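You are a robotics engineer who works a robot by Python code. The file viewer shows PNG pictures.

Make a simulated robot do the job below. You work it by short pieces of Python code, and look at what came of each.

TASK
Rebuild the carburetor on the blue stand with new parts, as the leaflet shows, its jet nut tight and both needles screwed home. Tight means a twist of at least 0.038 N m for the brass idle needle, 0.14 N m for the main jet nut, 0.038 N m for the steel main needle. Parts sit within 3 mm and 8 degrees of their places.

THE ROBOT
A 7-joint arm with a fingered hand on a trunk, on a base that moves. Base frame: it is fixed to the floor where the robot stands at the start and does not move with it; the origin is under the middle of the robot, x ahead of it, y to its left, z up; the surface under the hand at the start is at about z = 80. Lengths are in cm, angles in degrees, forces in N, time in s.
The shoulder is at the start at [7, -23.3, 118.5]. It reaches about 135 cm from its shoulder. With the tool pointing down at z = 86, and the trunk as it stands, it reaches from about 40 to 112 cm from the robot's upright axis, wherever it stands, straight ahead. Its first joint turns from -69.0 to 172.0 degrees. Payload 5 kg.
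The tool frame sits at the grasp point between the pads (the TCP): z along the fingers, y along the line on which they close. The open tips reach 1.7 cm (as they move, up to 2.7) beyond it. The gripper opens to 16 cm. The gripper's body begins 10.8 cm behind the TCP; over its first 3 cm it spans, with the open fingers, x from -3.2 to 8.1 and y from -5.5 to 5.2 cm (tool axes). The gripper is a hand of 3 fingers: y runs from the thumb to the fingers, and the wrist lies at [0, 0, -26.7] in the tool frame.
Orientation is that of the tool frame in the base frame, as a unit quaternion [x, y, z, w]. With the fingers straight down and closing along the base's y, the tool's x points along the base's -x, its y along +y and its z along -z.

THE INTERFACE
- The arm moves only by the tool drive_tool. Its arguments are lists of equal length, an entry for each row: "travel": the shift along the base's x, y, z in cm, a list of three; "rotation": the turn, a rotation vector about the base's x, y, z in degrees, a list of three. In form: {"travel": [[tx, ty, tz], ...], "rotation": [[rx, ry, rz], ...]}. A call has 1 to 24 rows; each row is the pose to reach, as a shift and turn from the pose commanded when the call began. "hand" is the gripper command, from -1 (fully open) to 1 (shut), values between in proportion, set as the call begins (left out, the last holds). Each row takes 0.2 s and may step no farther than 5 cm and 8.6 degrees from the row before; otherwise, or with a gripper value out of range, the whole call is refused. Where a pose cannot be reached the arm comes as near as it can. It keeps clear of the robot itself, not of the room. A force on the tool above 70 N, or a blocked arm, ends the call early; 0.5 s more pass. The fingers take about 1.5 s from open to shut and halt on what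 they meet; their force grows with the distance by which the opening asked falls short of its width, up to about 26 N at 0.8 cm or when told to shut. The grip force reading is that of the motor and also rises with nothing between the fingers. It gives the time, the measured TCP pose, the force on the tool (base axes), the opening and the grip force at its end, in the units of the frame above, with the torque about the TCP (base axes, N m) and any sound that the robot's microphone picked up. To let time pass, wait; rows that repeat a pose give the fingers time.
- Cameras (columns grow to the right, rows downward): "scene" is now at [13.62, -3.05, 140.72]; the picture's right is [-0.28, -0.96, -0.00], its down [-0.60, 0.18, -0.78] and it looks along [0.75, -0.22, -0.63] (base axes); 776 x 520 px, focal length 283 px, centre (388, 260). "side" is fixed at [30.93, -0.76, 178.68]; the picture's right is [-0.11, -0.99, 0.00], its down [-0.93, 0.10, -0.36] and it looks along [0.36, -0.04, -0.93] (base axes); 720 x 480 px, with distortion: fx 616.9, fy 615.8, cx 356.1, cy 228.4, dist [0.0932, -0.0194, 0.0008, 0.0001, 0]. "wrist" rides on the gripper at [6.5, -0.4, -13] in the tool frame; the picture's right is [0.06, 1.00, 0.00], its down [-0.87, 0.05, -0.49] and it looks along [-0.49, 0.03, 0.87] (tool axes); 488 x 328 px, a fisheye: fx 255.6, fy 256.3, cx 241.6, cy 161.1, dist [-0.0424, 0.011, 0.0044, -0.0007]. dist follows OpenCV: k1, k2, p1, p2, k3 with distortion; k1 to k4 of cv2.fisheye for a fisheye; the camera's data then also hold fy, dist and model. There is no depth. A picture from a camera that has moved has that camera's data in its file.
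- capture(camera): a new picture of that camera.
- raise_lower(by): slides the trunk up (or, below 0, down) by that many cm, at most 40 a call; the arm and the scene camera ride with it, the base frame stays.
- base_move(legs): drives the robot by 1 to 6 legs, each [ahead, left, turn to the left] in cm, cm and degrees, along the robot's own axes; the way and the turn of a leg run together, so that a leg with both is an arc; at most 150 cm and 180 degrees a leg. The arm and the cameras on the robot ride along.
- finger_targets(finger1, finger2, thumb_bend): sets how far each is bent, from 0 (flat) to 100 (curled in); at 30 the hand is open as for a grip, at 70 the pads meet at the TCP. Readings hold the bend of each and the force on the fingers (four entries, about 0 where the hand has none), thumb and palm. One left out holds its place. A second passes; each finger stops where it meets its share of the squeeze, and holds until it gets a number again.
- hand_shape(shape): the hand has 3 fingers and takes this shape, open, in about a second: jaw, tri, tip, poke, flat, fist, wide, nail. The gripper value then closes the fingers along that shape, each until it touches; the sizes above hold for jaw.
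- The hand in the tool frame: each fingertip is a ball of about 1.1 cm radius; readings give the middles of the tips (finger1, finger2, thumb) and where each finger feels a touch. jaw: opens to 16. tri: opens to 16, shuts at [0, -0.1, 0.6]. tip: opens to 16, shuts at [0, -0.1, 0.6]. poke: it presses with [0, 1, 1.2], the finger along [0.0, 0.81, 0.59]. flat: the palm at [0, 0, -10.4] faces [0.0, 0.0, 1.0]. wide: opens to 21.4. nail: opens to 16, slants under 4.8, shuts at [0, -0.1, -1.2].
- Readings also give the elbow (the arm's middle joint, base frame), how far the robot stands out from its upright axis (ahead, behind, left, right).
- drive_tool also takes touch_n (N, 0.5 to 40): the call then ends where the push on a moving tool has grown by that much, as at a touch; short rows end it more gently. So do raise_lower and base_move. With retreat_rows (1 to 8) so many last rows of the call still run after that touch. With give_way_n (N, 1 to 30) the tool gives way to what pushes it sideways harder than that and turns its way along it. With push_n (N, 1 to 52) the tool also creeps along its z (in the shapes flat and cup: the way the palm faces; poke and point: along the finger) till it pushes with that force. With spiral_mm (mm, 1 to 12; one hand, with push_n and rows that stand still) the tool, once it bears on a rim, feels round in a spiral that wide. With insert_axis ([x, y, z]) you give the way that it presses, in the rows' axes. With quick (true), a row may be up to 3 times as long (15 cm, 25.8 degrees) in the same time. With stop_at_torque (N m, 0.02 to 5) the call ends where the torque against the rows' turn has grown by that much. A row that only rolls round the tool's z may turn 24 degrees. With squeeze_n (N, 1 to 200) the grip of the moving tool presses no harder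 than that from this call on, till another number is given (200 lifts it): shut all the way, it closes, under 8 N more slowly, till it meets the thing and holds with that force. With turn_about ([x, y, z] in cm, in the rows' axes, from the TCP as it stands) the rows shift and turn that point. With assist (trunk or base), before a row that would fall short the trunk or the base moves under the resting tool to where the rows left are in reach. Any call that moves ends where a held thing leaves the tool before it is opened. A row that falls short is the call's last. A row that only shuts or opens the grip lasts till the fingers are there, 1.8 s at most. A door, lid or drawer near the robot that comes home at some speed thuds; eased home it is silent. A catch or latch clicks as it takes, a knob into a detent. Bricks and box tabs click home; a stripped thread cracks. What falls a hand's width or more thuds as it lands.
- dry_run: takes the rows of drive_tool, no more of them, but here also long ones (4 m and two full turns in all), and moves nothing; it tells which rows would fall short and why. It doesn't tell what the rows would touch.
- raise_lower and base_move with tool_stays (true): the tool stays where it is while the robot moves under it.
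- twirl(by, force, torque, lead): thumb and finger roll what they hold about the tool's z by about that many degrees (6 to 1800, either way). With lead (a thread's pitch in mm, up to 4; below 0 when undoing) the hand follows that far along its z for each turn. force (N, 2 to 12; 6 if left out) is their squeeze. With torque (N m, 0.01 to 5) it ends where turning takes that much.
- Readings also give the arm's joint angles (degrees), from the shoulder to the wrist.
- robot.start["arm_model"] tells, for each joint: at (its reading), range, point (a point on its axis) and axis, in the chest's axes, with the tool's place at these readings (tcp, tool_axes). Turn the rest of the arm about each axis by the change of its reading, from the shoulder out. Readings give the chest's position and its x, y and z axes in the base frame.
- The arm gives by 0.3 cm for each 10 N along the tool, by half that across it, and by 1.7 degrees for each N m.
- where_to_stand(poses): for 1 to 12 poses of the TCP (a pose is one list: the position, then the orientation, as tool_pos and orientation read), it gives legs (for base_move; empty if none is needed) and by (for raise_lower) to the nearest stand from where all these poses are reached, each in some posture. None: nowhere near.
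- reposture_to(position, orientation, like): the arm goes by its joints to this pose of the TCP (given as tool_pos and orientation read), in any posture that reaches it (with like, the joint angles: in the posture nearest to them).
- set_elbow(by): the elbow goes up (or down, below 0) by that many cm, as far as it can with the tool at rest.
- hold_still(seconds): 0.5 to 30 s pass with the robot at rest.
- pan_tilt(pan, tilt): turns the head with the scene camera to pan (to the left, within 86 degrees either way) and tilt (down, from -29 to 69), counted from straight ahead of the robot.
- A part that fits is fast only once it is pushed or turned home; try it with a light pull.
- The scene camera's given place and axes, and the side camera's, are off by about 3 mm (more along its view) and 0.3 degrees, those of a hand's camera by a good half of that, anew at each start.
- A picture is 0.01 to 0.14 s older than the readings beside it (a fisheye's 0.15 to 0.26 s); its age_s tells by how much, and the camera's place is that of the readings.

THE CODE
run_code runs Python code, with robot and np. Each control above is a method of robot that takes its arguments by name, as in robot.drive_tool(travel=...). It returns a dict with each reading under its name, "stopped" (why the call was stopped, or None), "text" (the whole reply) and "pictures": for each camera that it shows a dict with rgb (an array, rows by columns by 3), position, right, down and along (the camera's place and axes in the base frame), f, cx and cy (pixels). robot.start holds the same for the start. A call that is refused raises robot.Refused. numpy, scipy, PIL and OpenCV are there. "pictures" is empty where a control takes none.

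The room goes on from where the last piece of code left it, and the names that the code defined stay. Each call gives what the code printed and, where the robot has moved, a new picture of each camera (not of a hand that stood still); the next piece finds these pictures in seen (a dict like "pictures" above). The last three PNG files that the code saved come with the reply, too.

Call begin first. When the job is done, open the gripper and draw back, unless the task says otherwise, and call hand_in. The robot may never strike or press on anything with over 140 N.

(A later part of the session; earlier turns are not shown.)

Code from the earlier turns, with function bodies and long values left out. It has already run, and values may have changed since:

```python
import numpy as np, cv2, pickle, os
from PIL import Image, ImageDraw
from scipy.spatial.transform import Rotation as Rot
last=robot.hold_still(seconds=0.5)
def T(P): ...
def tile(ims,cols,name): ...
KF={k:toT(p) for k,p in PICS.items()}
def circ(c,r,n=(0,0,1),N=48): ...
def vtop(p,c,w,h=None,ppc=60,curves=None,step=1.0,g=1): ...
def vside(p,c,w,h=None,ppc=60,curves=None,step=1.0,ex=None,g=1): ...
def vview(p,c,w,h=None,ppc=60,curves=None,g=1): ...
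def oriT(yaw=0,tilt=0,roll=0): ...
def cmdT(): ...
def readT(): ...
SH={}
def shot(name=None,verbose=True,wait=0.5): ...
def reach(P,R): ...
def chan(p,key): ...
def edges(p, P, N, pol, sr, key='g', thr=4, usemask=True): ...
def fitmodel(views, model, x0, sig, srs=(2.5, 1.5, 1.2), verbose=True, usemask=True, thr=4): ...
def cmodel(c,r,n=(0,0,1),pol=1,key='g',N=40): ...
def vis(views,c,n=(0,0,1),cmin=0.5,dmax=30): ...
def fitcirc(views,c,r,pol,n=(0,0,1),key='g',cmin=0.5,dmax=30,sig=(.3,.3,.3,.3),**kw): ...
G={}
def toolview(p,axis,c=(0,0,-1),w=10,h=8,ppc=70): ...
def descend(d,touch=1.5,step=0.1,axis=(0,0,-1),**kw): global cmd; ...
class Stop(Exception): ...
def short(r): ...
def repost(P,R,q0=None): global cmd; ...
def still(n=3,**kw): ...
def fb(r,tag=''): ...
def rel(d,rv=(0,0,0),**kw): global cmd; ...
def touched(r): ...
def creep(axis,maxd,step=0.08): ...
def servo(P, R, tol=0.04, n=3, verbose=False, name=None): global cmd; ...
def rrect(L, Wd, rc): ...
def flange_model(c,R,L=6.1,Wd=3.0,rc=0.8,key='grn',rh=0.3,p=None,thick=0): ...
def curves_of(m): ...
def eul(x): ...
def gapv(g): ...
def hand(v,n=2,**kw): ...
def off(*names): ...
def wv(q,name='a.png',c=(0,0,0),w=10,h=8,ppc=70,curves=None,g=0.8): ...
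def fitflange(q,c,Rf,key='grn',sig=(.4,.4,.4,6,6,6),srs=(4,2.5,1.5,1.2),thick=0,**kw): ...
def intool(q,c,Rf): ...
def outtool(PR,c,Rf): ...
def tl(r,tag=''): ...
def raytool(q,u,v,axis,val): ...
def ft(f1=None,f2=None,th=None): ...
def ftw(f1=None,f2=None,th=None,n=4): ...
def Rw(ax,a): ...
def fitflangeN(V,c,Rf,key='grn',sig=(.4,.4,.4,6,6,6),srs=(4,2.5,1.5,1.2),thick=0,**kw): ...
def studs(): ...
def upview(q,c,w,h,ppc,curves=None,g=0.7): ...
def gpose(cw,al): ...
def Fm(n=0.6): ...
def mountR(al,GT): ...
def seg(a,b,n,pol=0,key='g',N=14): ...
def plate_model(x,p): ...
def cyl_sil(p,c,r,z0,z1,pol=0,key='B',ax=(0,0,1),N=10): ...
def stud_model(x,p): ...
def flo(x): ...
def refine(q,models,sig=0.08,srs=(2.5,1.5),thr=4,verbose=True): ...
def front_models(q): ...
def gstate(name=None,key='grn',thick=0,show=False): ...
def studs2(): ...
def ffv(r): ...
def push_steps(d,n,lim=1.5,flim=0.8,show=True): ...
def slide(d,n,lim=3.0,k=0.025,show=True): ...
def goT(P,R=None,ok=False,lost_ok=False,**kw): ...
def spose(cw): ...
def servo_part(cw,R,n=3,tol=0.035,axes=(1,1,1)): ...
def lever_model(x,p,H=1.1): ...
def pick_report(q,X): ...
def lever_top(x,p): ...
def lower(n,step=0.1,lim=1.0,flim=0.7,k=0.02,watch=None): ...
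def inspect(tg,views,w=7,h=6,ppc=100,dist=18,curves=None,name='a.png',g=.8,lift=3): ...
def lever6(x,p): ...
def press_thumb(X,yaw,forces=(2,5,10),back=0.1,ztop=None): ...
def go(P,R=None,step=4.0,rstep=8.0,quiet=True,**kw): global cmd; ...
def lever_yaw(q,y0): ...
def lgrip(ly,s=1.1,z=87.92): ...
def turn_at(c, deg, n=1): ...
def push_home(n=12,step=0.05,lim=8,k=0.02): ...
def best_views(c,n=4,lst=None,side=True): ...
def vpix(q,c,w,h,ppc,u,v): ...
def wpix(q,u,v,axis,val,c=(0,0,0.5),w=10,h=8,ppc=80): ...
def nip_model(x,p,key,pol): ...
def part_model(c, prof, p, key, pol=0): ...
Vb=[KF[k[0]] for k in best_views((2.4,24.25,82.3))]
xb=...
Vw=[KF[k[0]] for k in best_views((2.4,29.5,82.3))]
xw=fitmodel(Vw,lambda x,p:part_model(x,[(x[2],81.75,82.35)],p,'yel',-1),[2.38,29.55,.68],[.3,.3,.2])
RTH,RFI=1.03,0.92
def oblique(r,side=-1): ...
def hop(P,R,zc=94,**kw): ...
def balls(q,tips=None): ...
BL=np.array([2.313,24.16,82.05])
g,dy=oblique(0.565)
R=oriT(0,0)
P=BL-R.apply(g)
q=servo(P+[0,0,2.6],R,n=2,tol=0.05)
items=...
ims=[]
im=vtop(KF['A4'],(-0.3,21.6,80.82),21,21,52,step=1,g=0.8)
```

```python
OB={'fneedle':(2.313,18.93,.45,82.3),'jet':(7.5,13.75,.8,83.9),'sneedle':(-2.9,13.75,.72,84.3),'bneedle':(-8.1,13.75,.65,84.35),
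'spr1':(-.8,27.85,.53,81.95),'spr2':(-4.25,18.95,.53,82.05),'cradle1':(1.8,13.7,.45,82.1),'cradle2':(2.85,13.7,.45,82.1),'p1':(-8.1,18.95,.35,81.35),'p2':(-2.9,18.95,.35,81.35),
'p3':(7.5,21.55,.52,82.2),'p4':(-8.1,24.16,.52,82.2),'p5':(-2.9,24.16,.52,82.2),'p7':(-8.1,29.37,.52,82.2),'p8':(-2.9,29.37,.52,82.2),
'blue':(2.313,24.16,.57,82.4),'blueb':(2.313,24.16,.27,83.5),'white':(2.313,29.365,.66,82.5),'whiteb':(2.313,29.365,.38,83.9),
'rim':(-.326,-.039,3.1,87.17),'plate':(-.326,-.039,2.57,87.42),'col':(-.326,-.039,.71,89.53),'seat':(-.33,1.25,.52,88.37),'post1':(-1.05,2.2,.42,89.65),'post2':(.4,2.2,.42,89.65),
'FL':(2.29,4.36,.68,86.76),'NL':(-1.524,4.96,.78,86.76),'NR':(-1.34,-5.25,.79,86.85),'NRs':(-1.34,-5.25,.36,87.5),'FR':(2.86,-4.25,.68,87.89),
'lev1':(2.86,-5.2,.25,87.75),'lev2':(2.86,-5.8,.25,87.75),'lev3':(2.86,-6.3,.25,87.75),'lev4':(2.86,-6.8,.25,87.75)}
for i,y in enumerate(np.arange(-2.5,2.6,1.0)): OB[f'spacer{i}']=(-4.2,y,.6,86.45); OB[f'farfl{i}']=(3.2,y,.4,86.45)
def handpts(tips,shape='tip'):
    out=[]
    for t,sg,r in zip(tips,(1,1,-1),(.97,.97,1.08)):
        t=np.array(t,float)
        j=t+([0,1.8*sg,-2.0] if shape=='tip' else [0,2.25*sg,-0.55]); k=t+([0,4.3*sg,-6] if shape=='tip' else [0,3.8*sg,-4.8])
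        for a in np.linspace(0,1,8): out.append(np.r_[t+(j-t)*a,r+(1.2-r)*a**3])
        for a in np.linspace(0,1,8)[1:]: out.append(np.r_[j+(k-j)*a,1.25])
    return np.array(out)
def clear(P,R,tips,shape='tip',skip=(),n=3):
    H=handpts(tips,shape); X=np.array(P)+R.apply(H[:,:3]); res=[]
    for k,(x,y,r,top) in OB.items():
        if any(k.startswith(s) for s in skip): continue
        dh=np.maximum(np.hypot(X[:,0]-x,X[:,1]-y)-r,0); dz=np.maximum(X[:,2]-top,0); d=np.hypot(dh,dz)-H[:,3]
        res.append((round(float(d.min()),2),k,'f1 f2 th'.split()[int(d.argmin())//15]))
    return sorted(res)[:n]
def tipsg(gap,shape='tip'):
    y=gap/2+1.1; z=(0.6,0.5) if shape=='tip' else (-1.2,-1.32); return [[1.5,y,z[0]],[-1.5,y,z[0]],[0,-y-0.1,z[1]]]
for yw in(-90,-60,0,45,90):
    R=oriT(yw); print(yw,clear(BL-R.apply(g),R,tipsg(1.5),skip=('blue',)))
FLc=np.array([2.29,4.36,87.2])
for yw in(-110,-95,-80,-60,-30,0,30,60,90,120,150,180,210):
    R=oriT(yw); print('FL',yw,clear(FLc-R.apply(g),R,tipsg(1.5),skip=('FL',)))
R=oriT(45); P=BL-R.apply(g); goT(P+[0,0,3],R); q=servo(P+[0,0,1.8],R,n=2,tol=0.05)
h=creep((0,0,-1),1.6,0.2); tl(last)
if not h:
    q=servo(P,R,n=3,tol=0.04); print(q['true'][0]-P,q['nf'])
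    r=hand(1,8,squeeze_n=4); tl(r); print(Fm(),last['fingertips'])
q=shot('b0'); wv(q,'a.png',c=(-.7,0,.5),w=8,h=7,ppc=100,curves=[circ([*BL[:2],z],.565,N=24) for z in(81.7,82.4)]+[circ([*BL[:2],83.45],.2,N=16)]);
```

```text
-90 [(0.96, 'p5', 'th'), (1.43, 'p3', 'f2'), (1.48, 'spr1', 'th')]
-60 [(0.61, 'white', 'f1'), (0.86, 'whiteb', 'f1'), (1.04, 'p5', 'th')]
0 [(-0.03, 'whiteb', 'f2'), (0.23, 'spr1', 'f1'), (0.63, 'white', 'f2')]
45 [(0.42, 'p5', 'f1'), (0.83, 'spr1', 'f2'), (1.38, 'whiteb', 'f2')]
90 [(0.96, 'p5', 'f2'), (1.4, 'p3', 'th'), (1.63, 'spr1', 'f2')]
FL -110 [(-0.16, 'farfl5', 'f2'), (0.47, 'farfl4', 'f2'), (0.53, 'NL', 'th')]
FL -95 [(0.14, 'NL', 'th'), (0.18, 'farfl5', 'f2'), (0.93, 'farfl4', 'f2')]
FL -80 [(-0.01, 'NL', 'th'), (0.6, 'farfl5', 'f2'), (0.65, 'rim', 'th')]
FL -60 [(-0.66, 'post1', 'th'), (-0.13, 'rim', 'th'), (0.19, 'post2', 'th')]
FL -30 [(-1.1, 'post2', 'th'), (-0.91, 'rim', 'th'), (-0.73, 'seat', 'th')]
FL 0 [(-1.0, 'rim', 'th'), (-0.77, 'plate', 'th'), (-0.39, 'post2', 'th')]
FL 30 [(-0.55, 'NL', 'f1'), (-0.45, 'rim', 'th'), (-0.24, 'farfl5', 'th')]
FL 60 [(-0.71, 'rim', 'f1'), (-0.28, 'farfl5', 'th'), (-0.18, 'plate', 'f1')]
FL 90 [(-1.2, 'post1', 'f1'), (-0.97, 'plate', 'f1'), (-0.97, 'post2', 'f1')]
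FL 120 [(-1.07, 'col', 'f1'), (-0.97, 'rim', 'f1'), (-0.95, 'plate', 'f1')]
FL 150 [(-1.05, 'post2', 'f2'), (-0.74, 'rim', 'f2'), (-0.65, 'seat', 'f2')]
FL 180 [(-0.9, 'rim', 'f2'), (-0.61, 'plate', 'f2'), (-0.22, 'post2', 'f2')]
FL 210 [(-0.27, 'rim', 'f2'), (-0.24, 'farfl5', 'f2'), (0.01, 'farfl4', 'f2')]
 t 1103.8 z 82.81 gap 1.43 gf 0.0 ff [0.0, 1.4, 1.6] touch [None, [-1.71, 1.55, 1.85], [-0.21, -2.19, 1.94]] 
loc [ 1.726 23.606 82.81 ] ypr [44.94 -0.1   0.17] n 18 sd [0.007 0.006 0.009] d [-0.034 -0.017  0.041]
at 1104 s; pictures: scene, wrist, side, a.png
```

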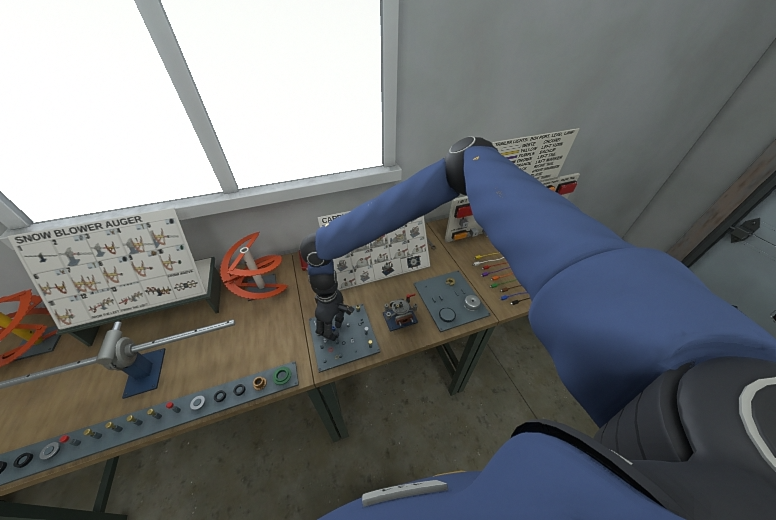

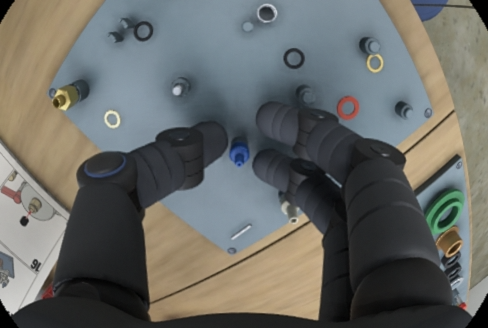

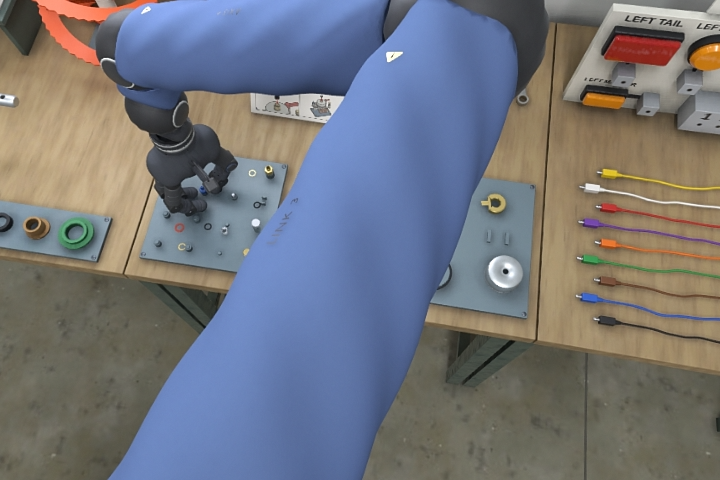

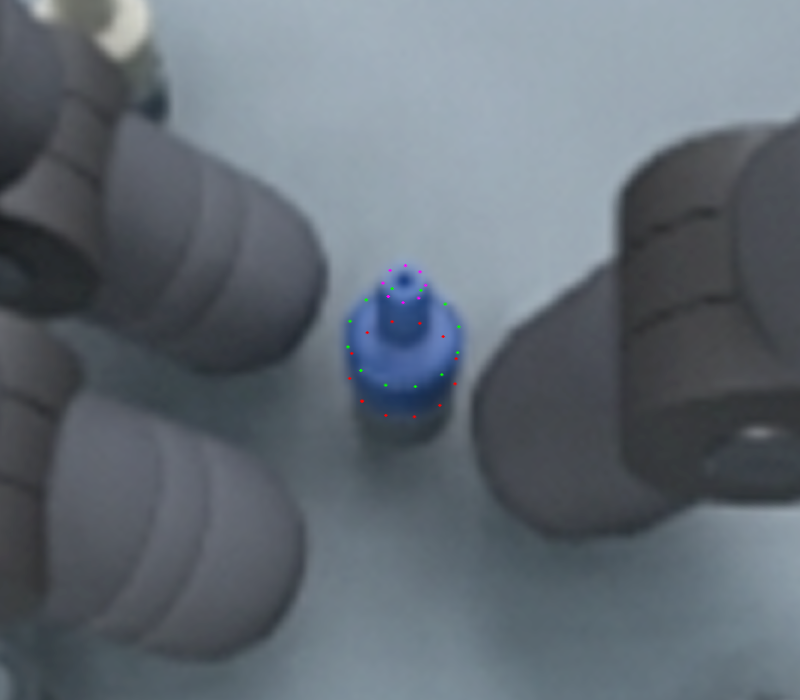

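```python
rel((0.03,0.0,0.02))
r=hand(1,8,squeeze_n=4); tl(r); print(Fm(),last['fingertips'])
q=shot('b1'); GT=intool(q,[*BL[:2],82.4],Rot.identity()); print(GT[0])
ims=[wv(q,None,c=(-.7,0,.5),w=6,h=6,ppc=100,curves=[circ([*BL[:2],z],.565,N=24) for z in(81.7,82.4)]+[circ([*BL[:2],83.45],.2,N=16)])]
def lift(n,step=0.15,lim=2.5,k=0.02,show=True):
    for i in range(n):
        r=rel((0,0,step)); s=r['stopped']; h1=r.get('heard'); F=Fm(0.5)
        if show: print(i,T(last['tool_pos']).round(2),'F',F.round(1),ffv(last),'gap',last['finger_gap'],h1 or '',last.get('heard') or '',s or '')
        if F[2]<-lim: return False
        corr=np.where(np.abs(F)>0.9,F*k,0)*[1,1,0]
        if np.abs(corr).max()>0: rel(corr)
    return True
if ffv(last)[1:].min()>1.0: lift(9,0.2)
q=shot('b2'); c,Rl=outtool(q['true'],*GT); print(c); tl(last)
ims.append(wv(q,None,c=(-.7,0,.5),w=6,h=6,ppc=100,curves=[circ(c+[0,0,z],.565,N=24) for z in(-.7,0)]+[circ(c+[0,0,1.05],.2,N=16)]))
tile(ims,2,'a.png')
```

```text
t 1107.2 z 82.83 gap 0.18 gf 3.8 ff [0.0, 3.9, 3.2] touch [None, [-1.23, 0.79, 0.84], [-0.6, -0.43, 0.54]] 
[-0.047 -0.469  1.4  ] [[1.5, 0.71, 0.46], [-1.51, 1.41, 0.78], [-0.09, -1.29, 0.54]]
loc [ 1.772 23.614 82.822] ypr [44.94 -0.11  0.23] n 19 sd [0.007 0.006 0.009] d [-0.03  -0.015  0.039]
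[-0.77   0.003  0.421]
0 [ 1.76 23.59 83.06] F [-0.1 -0.2  0.2] [0.1 2.9 3. ] gap 0.17   
1 [ 1.77 23.61 83.19] F [-0.1 -0.  -0. ] [0.  2.9 2.9] gap 0.17   
2 [ 1.73 23.47 83.51] F [ 0.2  0.3 -0.1] [0.  2.8 2.9] gap 0.17   
3 [ 1.73 23.51 83.53] F [-0.2  0.2 -0.1] [0.  3.2 3.2] gap 0.18   
4 [ 1.83 23.65 83.85] F [-0.1 -0.1 -0.4] [0.  3.2 3.2] gap 0.18   
5 [ 1.87 23.52 84.06] F [0.  0.2 0.2] [0.  3.2 3.2] gap 0.18   
6 [ 1.85 23.68 84.33] F [-0.2  0.7 -0.1] [0.  3.2 3.2] gap 0.18   
7 [ 1.67 23.7  84.31] F [0.2 0.1 0.2] [0.1 3.3 3.2] gap 0.18   
8 [ 1.65 23.56 84.51] F [-0.  -0.1  0.1] [0.  3.2 3.2] gap 0.18   
loc [ 1.766 23.565 84.547] ypr [44.92 -0.17  0.18] n 26 sd [0.008 0.007 0.009] d [-0.029  0.004 -0.033]
[ 2.308 24.111 84.124]
 t 1118.2 z 84.51 gap 0.18 gf 4.0 ff [0.0, 3.1, 3.2] touch [None, [-1.01, 0.62, 0.66], [-0.64, -0.47, 0.6]]
at 1118 s; pictures: scene, wrist, side, a.png
```

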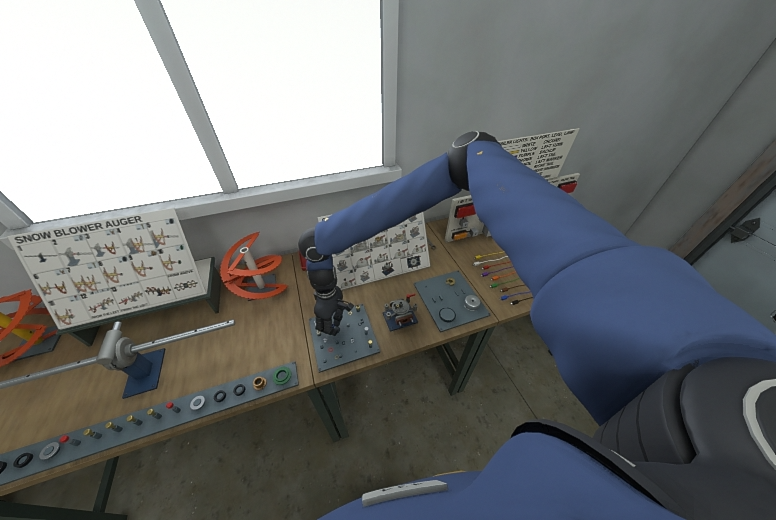

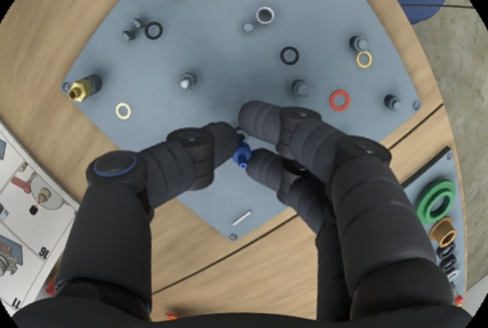

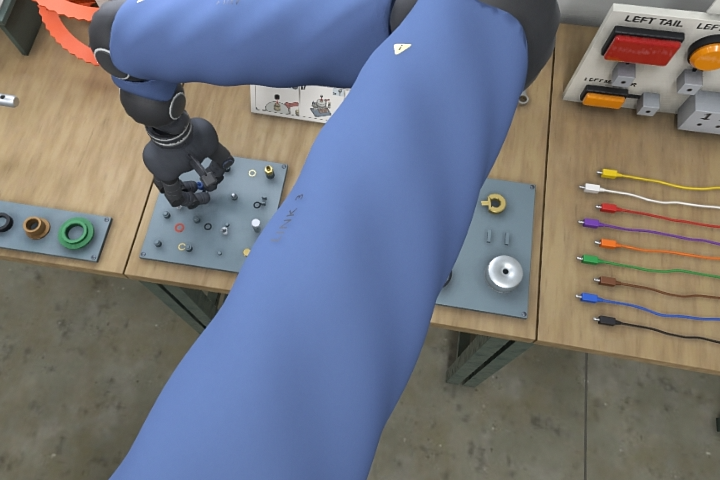

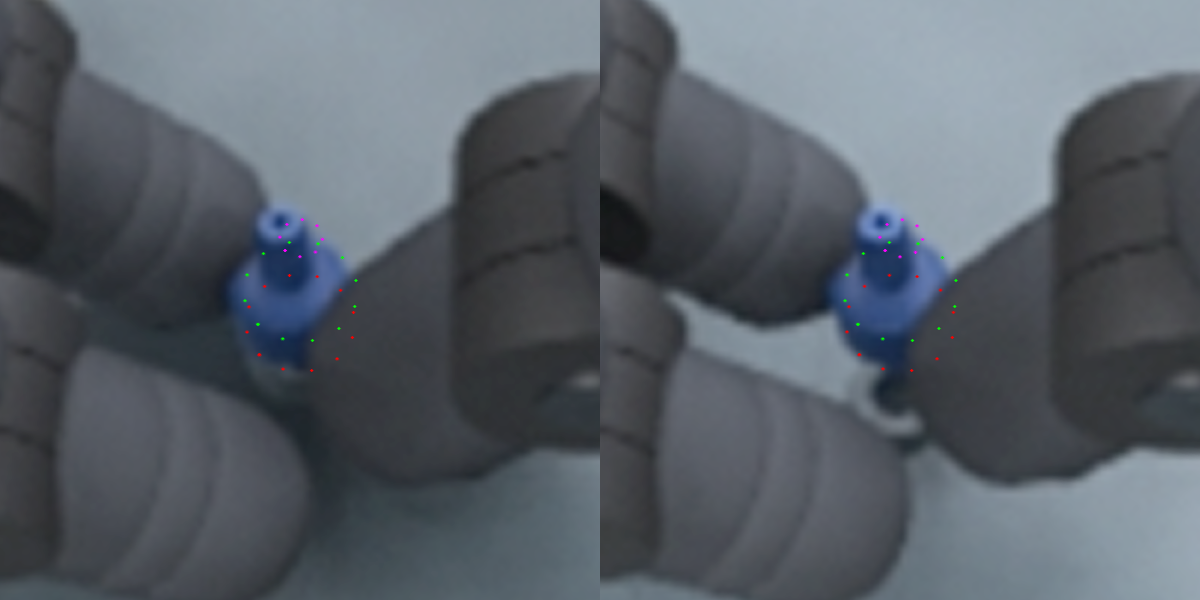

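```python
def axis_of(a,b): return Rot.from_euler('xy',[a,b],degrees=True)
def nip_model(c,Rl,p,rb,hb,rt,H,key,pol,rm,ri):
    ax=Rl.apply([0,0,1]); c=np.array(c,float); v=p['position']-c; v-=ax*(v@ax); v/=np.linalg.norm(v)
    out=[]
    P,N,_,_=cmodel(c,rb,ax,N=40); far=(N@v)<0.1; P=P-ax*hb*(~far)[:,None]
    if pol: out.append((P,N,pol,key))
    P,N,_,_=cmodel(c,rb,ax,N=40); near=(N@v)>0.3; i0=np.argmin(N@v); o=np.roll(np.arange(40),-i0); o=o[near[o]]; out.append((P[o],N[o],-1,'g'))
    out.append(cmodel(c+ax*H,ri,ax,1,'g',12))
    out.append(cmodel(c+ax*H,rt,ax,-1,'g',16))
    return out
def blue_m(x,p): return nip_model(x[:3],axis_of(x[3],x[4]),p,.565,.7,BD[1],BD[0],'blu',-1,.25,BD[2])
def curs(m): return [a[0] for a in m]
BD=[1.05,.2,.09]
q0=SH['b0']
def f0(x,p):
    return nip_model([x[0],x[1],x[2]],Rot.identity(),p,.565,.7,x[4],x[3],'blu',-1,.25,x[5])
x0=fitmodel([q0]+Vb[5:],f0,[2.313,24.16,82.42,1.05,.2,.09],[.05,.05,.2,.2,.05,.05],(2.5,1.5,1.2),usemask=False); BD=list(x0[3:])
x1=fitmodel([q0],blue_m,[*x0[:3],0,0],[.2,.2,.01,10,10],(2.5,1.5,1.2),usemask=False)
q=SH['b2']; c=outtool(q['true'],*GT)[0]+[0,0,x0[2]-82.4]
Pq,Rq=q['true']; d0=Rq.apply([-0.08,0.12,0]); t0=Rq.apply([-0.09,0.09,0])
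x2=fitmodel([q],blue_m,[*(c+d0),-np.degrees(t0[1]),np.degrees(t0[0])],[.2,.2,.01,10,10],(2.5,1.5,1.2),usemask=False)
tile([vview(q0,x1[:3],3,3,200,curs(blue_m(x1,q0)),g=.8),vview(q,x2[:3],3,3,200,curs(blue_m(x2,q)),g=.8)],2,'a.png')
GT=intool(q,x2[:3],axis_of(*x2[3:])); print(GT[0],GT[1].apply([0,0,1]))
```

```text
fit [ 2.307 24.158 82.521  1.     0.21   0.083] n 657 med 0.28
  fit [ 2.302 24.149 82.523 -0.456  0.202] n 75 med 0.29
  fit [ 2.261 24.191 84.245 -8.611 -0.115] n 64 med 0.13
[-0.793  0.093  0.3  ] [-0.101  0.11  -0.989]
at 1118 s; pictures: a.png
```

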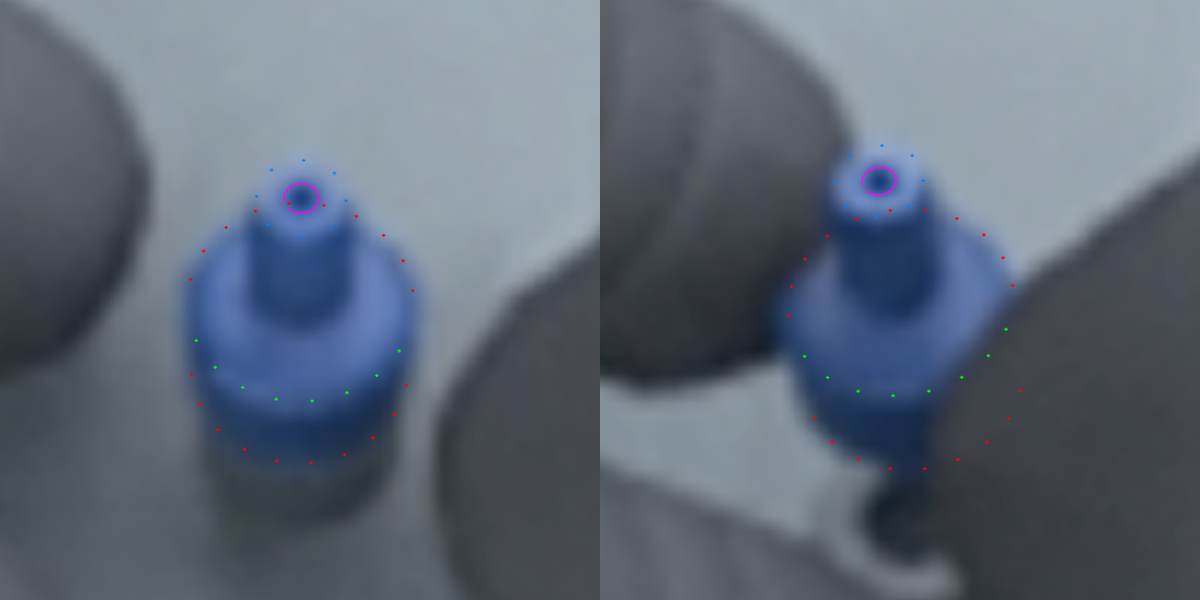

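```python
b=best_views((2.5,4,86.5)); print(b)
ims=[vtop(KF[b[-1][0]],(0.8,3.6,86.5),9,9,64,step=1,g=0.8),vtop(KF[b[-2][0]],(0.8,3.6,86.5),9,9,64,step=1,g=0.8)]
for k in b[:2]: ims.append(vside(KF[k[0]],(2.5,3.5,86),9,9,64,step=1,g=0.8))
tile(ims,2,'a.png')
```

```text
[('D1', np.float64(25.9), 6, -169), ('D5', np.float64(24.4), 18, -137), ('D2', np.float64(20.5), 20, -171), ('D0', np.float64(24.1), 21, -168), ('A6', np.float64(30.5), 28, 106), ('C2', np.float64(22.1), 30, -166), ('C8', np.float64(23.1), 31, -96), ('C7', np.float64(23.2), 39, -130), ('C3', np.float64(19.6), 47, 157), ('C9', np.float64(22.0), 52, -99), ('C1', np.float64(21.4), 55, -159), ('D4', np.float64(18.3), 55, 142), ('C10', np.float64(20.7), 57, -66), ('D3', np.float64(19.9), 64, -160), ('C11', np.float64(19.0), 66, -27), ('C6', np.float64(20.1), 69, -180), ('C4', np.float64(18.4), 71, 118), ('C0', np.float64(22.9), 77, -119), ('C13', np.float64(20.3), 77, -117), ('C12', np.float64(20.1), 79, -107)]
at 1118 s; pictures: a.png
```

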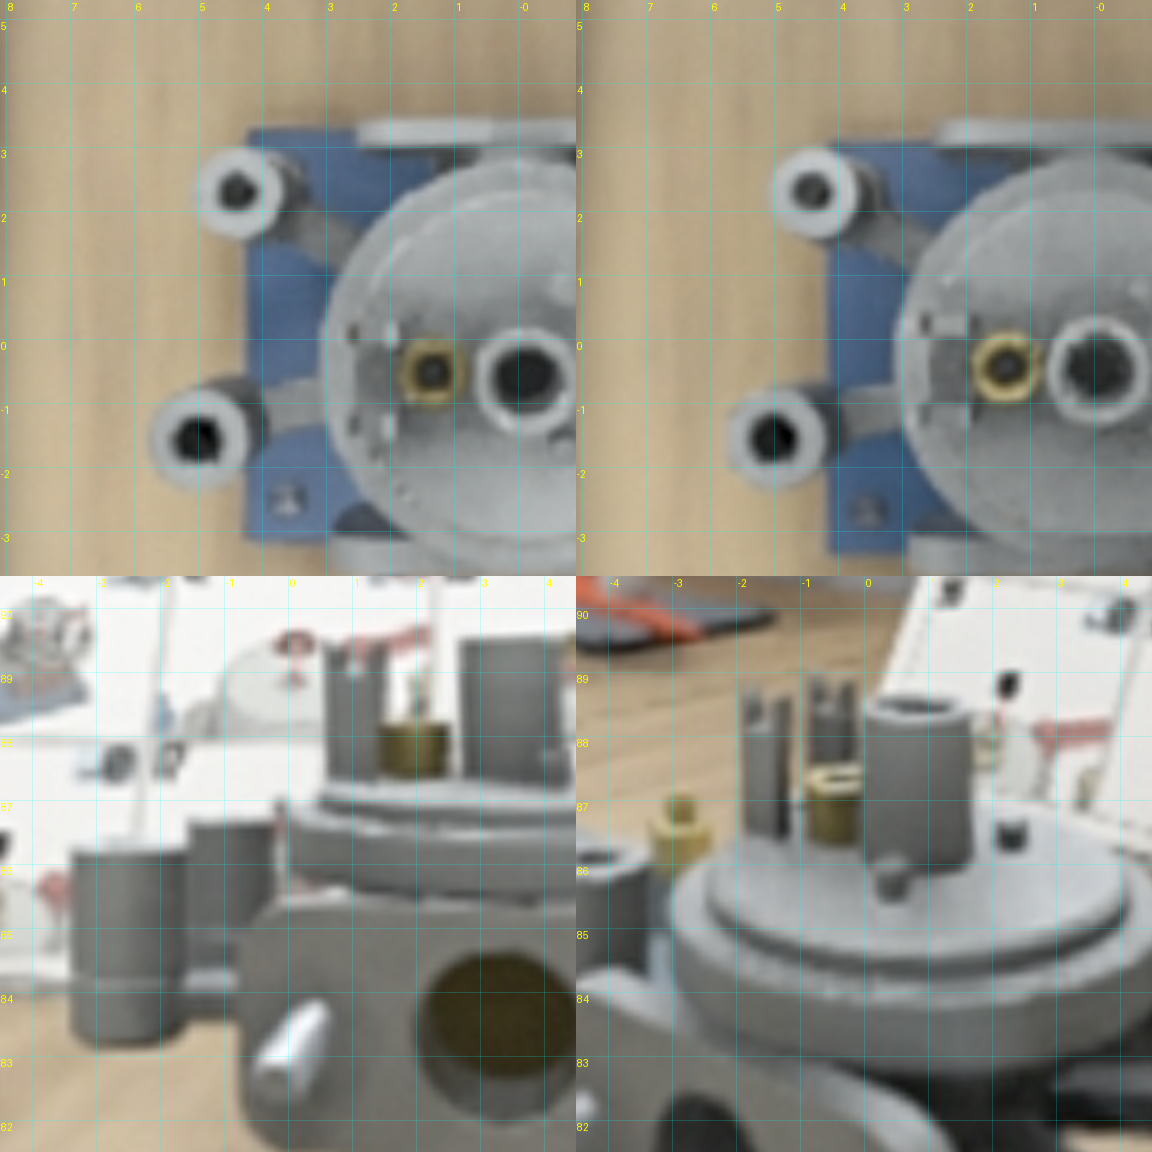

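```python
for i,y in enumerate(np.linspace(-2.3,2.3,6)): OB[f'farfl{i}']=(3.22,y,.3,86.35)
OB['post1']=(-1.0,2.1,.42,89.65); OB['post2']=(.35,2.1,.42,89.65)
del OB['blue'],OB['blueb']; OB['holdB']=(2.313,24.16,.55,81.8)
def handpts(tips,shape='tip'):
    out=[]
    for t,sg,r in zip(tips,(1,1,-1),(.97,.97,1.08)):
        t=np.array(t,float)
        j=t+([0,1.8*sg,-2.0] if shape=='tip' else [0,2.25*sg,-0.55]); k=t+([0,4.3*sg,-6] if shape=='tip' else [0,3.8*sg,-4.8])
        for a in np.linspace(0,1,7): out.append(np.r_[t+(j-t)*a,r+(1.2-r)*a**3])
        for a in np.linspace(0,1,6)[1:]: out.append(np.r_[j+(k-j)*a,1.25])
        nt=t+([0,0.2*sg,r+0.3] if shape=='tip' else [0,-(r-0.33)*sg,r+0.08])
        for dx in(-.7,0,.7): out.append(np.r_[nt+[dx,0,0],0.06])
    return np.array(out)
def upR(yaw,GT,up=(0,0,1)):
    # hand orientation of this yaw that stands the held part's axis upright
    R=oriT(yaw); a=R.apply(GT[1].apply([0,0,1])); u=np.array(up,float); w=np.cross(a,u); s=np.linalg.norm(w)
    return Rot.from_rotvec(w/max(s,1e-9)*np.arctan2(s,a@u))*R
tips=np.array(last['fingertips']); tipo=tips+[[0,.5,0],[0,.4,0],[0,-.4,0]]
for yw in(-110,-100,-95,-90,-85,-80,-70):
    R=upR(yw,GT); P=np.array([2.29,4.36,87.5])-R.apply(GT[0]); print(yw,clear(P,R,tips,skip=('FL',)),clear(P,R,tipo,skip=('FL',),n=2),reach(P,R)[1:])
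R=upR(-95,GT); cw=np.array([2.29,4.36,86.75+0.72+0.75+0.5])
goT(cmdT()[0]+[0,0,3],step=1.5); hop(cw+[0,0,2]-R.apply(GT[0]),R,zc=93,step=3,rstep=6)
q=servo_part(cw,R); tl(last)
c,Rl=outtool(q['true'],*GT); e=Rl.apply([0,0,1]); x2=fitmodel([q],blue_m,[*c,-np.degrees(e[1]),np.degrees(e[0])],[.2,.2,.01,10,10],(2.5,1.5,1.2),usemask=False)
tile([vview(q,c-[0,0,1],6,6,130,curs(blue_m(x2,q))+[circ(G['FL_in'][:3],.295,N=16),circ(G['FL_in'][:3],.675,N=24)],g=.8)],1,'a.png')
```

```text
-110 [(-0.06, 'farfl5', 'f2'), (0.54, 'farfl4', 'f2'), (0.65, 'NL', 'th')] [(0.1, 'farfl5', 'f2'), (0.4, 'NL', 'th')] (np.False_, np.float64(0.0))
-100 [(0.08, 'farfl5', 'f2'), (0.41, 'NL', 'th'), (0.81, 'farfl4', 'f2')] [(0.12, 'NL', 'th'), (0.34, 'farfl5', 'f2')] (np.True_, np.float64(6.6))
-95 [(0.27, 'farfl5', 'f2'), (0.32, 'NL', 'th'), (0.98, 'farfl4', 'f2')] [(0.02, 'NL', 'th'), (0.45, 'farfl5', 'f2')] (np.True_, np.float64(10.2))
-90 [(0.26, 'NL', 'th'), (0.42, 'farfl5', 'f2'), (1.01, 'rim', 'th')] [(-0.05, 'NL', 'th'), (0.57, 'farfl5', 'f2')] (np.True_, np.float64(11.0))
-85 [(0.22, 'NL', 'th'), (0.52, 'farfl5', 'f2'), (0.85, 'rim', 'th')] [(-0.08, 'NL', 'th'), (0.7, 'farfl5', 'f2')] (np.True_, np.float64(11.8))
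-80 [(0.2, 'NL', 'th'), (0.62, 'farfl5', 'f2'), (0.67, 'rim', 'th')] [(-0.08, 'NL', 'th'), (0.57, 'rim', 'th')] (np.True_, np.float64(12.6))
-70 [(0.24, 'NL', 'th'), (0.27, 'post1', 'th'), (0.32, 'rim', 'th')] [(0.01, 'NL', 'th'), (0.15, 'rim', 'th')] (np.True_, np.float64(14.0))
  part [ 2.247  4.308 88.678] n 37
  part [ 2.293  4.335 88.732] n 39
 t 1128.6 z 88.94 gap 0.18 gf 4.1 ff [0.0, 3.2, 3.2] touch [None, [-1.05, 0.62, 0.65], [-0.57, -0.37, 0.63]] 
  fit [ 2.296  4.338 88.733 -0.044 -0.228] n 65 med 0.17
at 1129 s; pictures: scene, wrist, side, a.png
```

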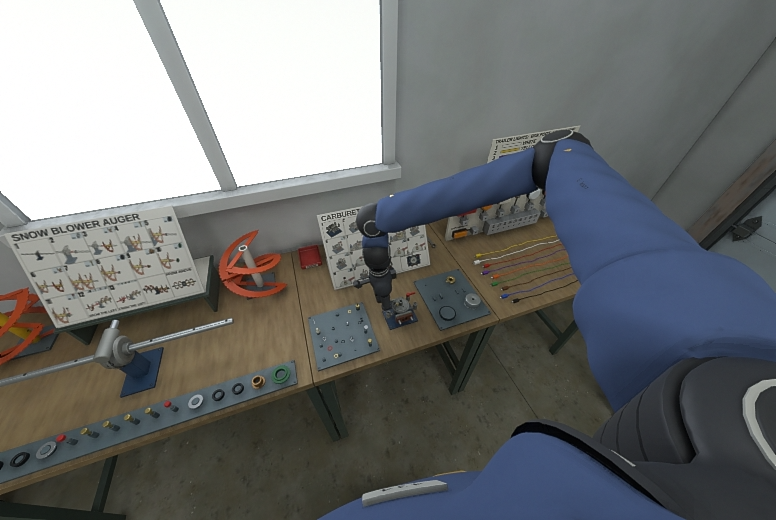

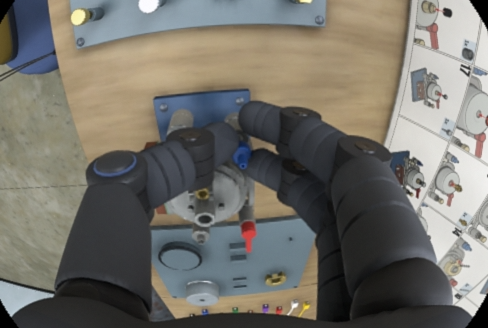

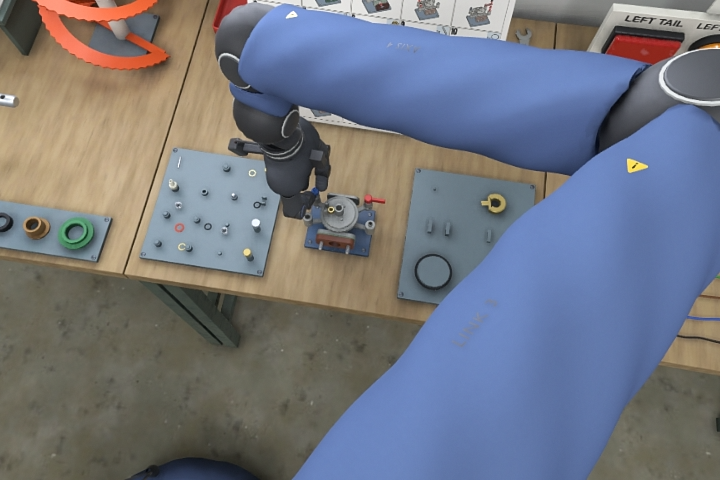

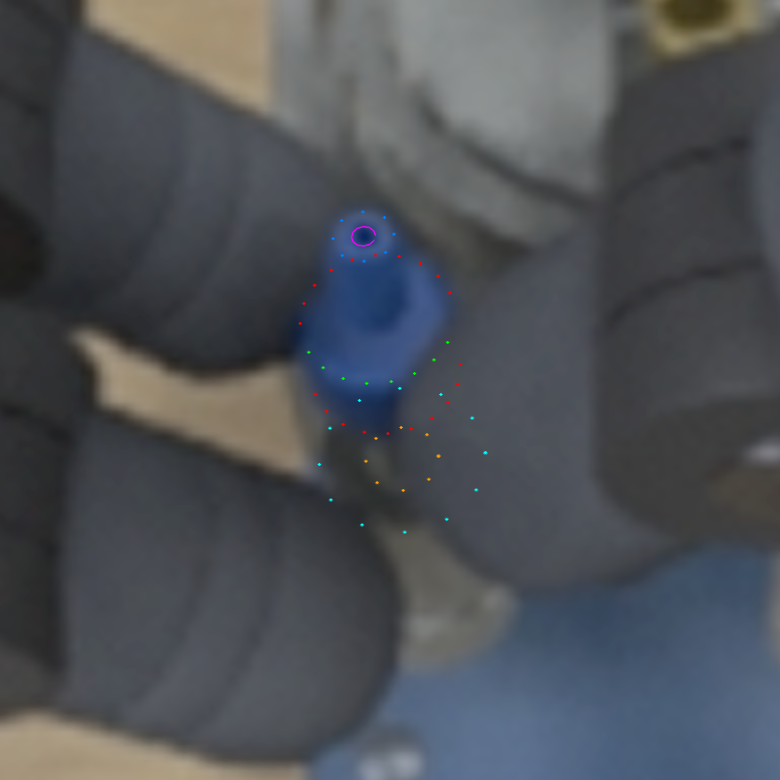

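```python
def insert(xy,zend,step=0.12,lim=1.2,tol=0.045,nmax=30,k=0.02,gain=0.6,zfree=None,show=True):
    # lower the held part (GT) to height zend along the vertical through xy
    xy=np.array(xy,float)[:2]; q=shot(verbose=False); F=np.zeros(3); hs=[]
    for i in range(nmax):
        c=outtool(q['true'],*GT)[0]; e=xy-c[:2]
        if c[2]<zend+0.02: return q,'end',hs
        lat=np.linalg.norm(F[:2])>0.8
        d=np.r_[F[:2]*k if lat else e*gain*(np.abs(e)>tol*0.6),-min(step,c[2]-zend+0.02)]
        if not lat and np.linalg.norm(e)>2*tol and (zfree is None or c[2]>zfree): d[2]=0
        r=rel(d); h1=r.get('heard'); F=Fm(0.6); h2=last.get('heard'); hs+=[h for h in(h1,h2) if h]
        q=shot(verbose=False,wait=0); c=outtool(q['true'],*GT)[0]
        if show: print(i,'e',(c[:2]-xy).round(2),'z',c[2].round(2),'F',F.round(1),ffv(last),h1 or '',h2 or '',r['stopped'] or '')
        if F[2]>lim or np.linalg.norm(F[:2])>3.5: return q,'force',hs
    return q,'n',hs
q,why,hs=insert((2.29,4.36),87.45); print(why,hs); tl(last)
c,Rl=outtool(q['true'],*GT); e=Rl.apply([0,0,1]); x2=fitmodel([q],blue_m,[*c,-np.degrees(e[1]),np.degrees(e[0])],[.2,.2,.01,10,10],(2.5,1.5,1.2),usemask=False)
tile([vview(q,c-[0,0,1],6,6,130,curs(blue_m(x2,q))+[circ(G['FL_in'][:3],.675,N=24)],g=.8)],1,'a.png')
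```

```text
0 e [-0.03 -0.03] z 88.62 F [-0.2 -0.  -0.2] [0.1 3.2 3.3]   
1 e [0.05 0.09] z 88.49 F [0.2 0.4 0. ] [0.  3.2 3.3]   
2 e [0.06 0.03] z 88.43 F [-0.2  0.1  0.2] [0.  3.2 3.3]   
3 e [-0.06 -0.02] z 88.36 F [0.2 0.1 0.1] [0.  3.1 3.2]   
4 e [ 0. -0.] z 88.25 F [-0.6  0.5  0.5] [0.1 3.1 4. ]   
5 e [-0.01 -0.04] z 88.19 F [-1.   1.3  2.3] [0.  3.1 4.8]   
force []
 t 1135.8 z 88.54 gap 0.21 gf 3.6 ff [0.0, 3.1, 4.8] touch [None, [-1.0, 0.6, 0.62], [-0.45, -0.42, 0.6]] 
  fit [ 2.256  4.302 88.189  3.832  0.959] n 65 med 0.16
at 1136 s; pictures: scene, wrist, side, a.png
```

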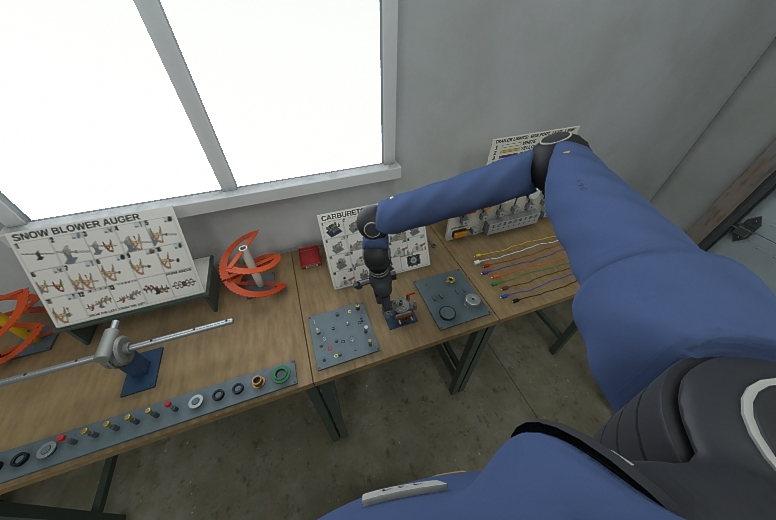

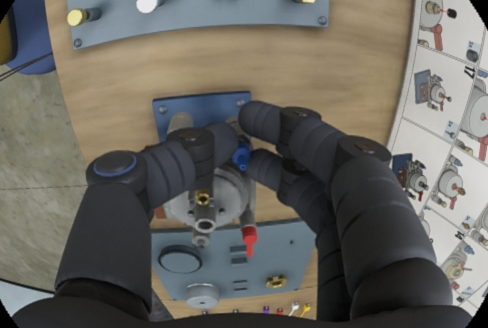

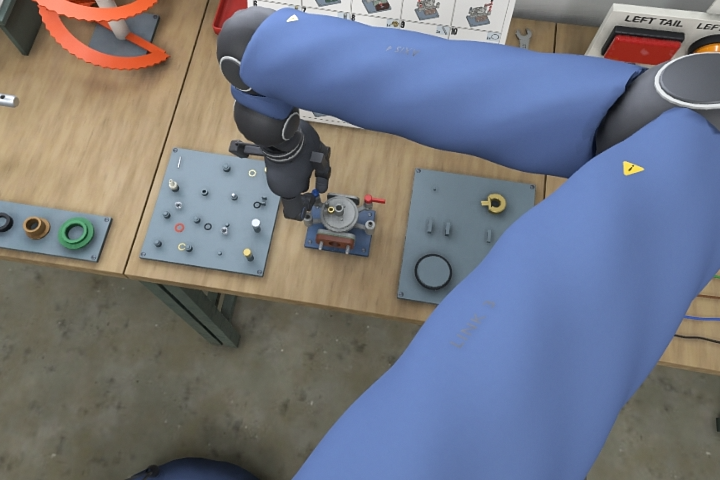

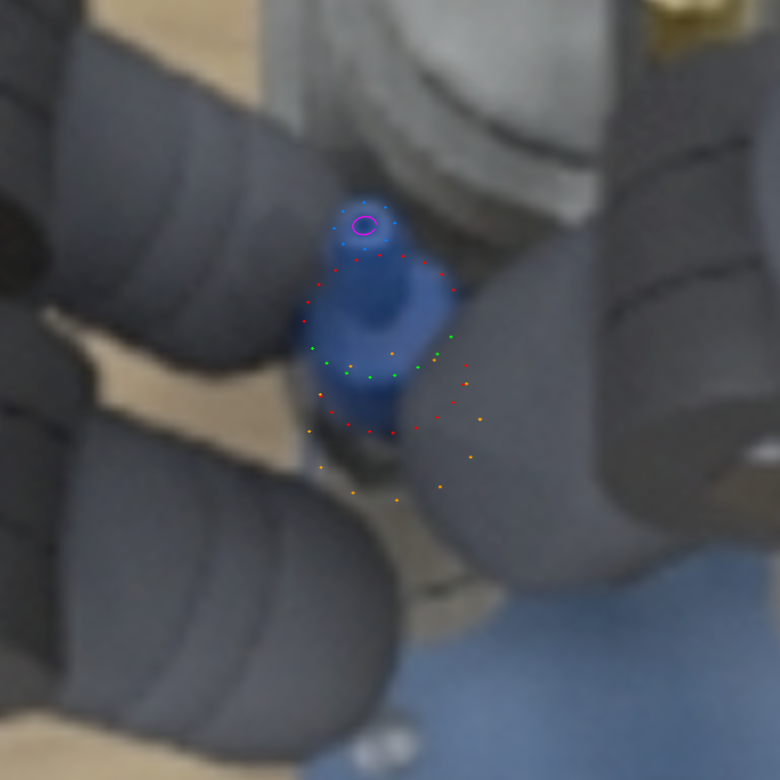

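```python
rel((-0.04,0.06,0.0)); print(Fm(),ffv(last))
q,why,hs=insert((2.25,4.42),87.45,step=0.08,lim=2.0,zfree=88.4); print(why,hs); tl(last)
c,Rl=outtool(q['true'],*GT); e=Rl.apply([0,0,1]); x2=fitmodel([q],blue_m,[*c,-np.degrees(e[1]),np.degrees(e[0])],[.2,.2,.01,10,10],(2.5,1.5,1.2),usemask=False)
tile([vview(q,c-[0,0,1],6,6,130,curs(blue_m(x2,q))+[circ(G['FL_in'][:3],.675,N=24)],g=.8)],1,'a.png')
```

```text
[-0.302  0.27   0.05 ] [0.  3.4 3.8]
0 e [-0.   -0.01] z 88.09 F [-0.6  0.2  0. ] [0.  3.5 3.8]   
1 e [ 0.03 -0.02] z 88.01 F [-0.8  0.4  0.1] [0.  3.2 4.2]   
2 e [-0.02 -0.04] z 87.9 F [-0.5 -0.  -0. ] [0.  3.4 3.8]   
3 e [0.01 0.  ] z 87.86 F [-0.3  0.2 -0.2] [0.1 3.5 3.9]   
4 e [0.04 0.04] z 87.81 F [-0.7  0.2  0.1] [0.  3.2 4. ]   
5 e [-0.04  0.01] z 87.67 F [ 0.  -0.1  0.1] [0.  3.3 3.5]   
6 e [-0.01  0.  ] z 87.6 F [-0.1  0.4  0.8] [0.1 3.1 3.6]   
7 e [-0.01 -0.02] z 87.59 F [0.2 0.9 0.6] [0.  3.  3.6]   
8 e [0.02 0.01] z 87.52 F [-0.6 -0.4  2.8] [0.  3.6 3.8]   
force []
 t 1147.0 z 87.85 gap 0.21 gf 4.7 ff [0.0, 3.6, 3.8] touch [None, [-1.1, 0.6, 0.56], [-0.52, -0.47, 0.69]] 
  fit [ 2.241  4.373 87.521  2.66   1.636] n 67 med 0.18
at 1147 s; pictures: scene, wrist, side, a.png
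```

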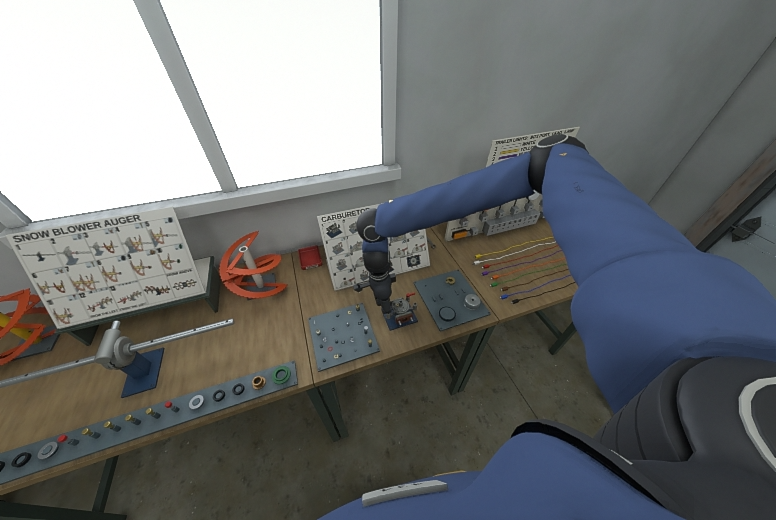

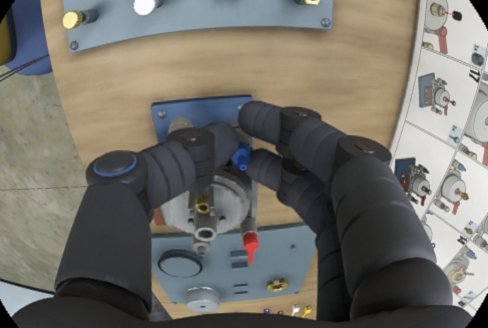

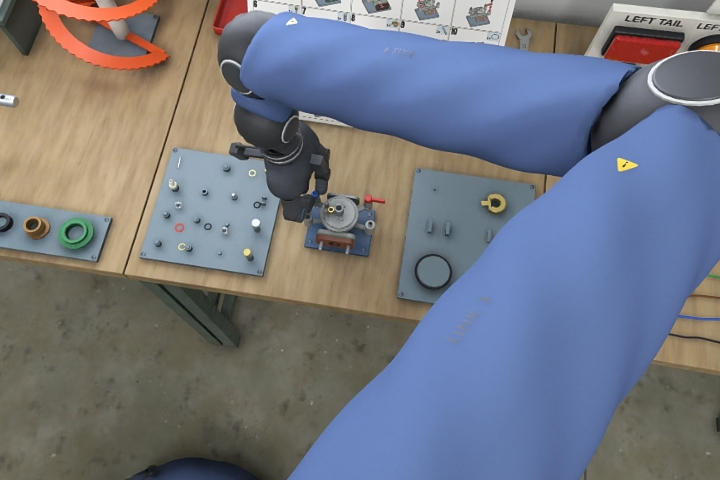

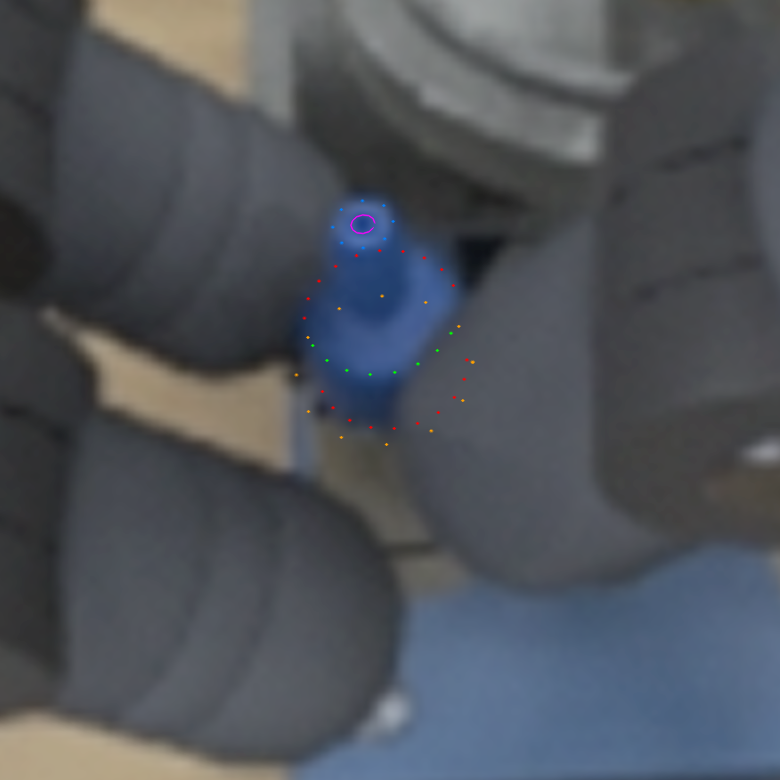

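```python
r=hand(1,3,squeeze_n=9); tl(r); print(r.get('heard'),Fm(),last.get('heard'))
hs=push_home(6,0.05,6); print(hs)
q=shot(); c,Rl=outtool(q['true'],*GT); e=Rl.apply([0,0,1]); x2=fitmodel([q],blue_m,[*c,-np.degrees(e[1]),np.degrees(e[0])],[.2,.2,.01,10,10],(2.5,1.5,1.2),usemask=False)
tile([vview(q,c-[0,0,1],6,6,130,curs(blue_m(x2,q))+[circ(G['FL_in'][:3],.675,N=24)],g=.8)],1,'a.png')
```

```text
t 1147.7 z 87.81 gap 0.27 gf 9.4 ff [0.0, 6.6, 6.7] touch [None, [-1.12, 0.6, 0.56], [-0.56, -0.5, 0.61]] 
None [-0.656 -0.253  1.37 ] None
0 [ 2.22  5.15 87.82] F [-0.9  0.2  1.5] [0.1 6.5 6.9] None None
1 [ 2.13  5.25 87.56] F [-0.3 -2.3  2.9] [0.  7.9 6.1] snap None
2 [ 2.23  5.27 87.65] F [-0.1 -0.2  3.8] [0.1 7.1 7.7] None None
3 [ 2.18  5.21 87.67] F [-1.5 -1.   6. ] [0.  7.9 8.4] None None
4 [ 2.14  5.2  87.65] F [ 0.2 -0.6  6.6] [0.  8.2 7.8] None None
['snap']
loc [ 2.165  5.226 87.559] ypr [-95.4    5.68   6.18] n 36 sd [0.011 0.007 0.014] d [-0.013 -0.063  0.056]
  fit [ 2.254  4.199 87.352 -8.309 -8.595] n 47 med 0.28
at 1154 s; pictures: scene, wrist, side, a.png
```

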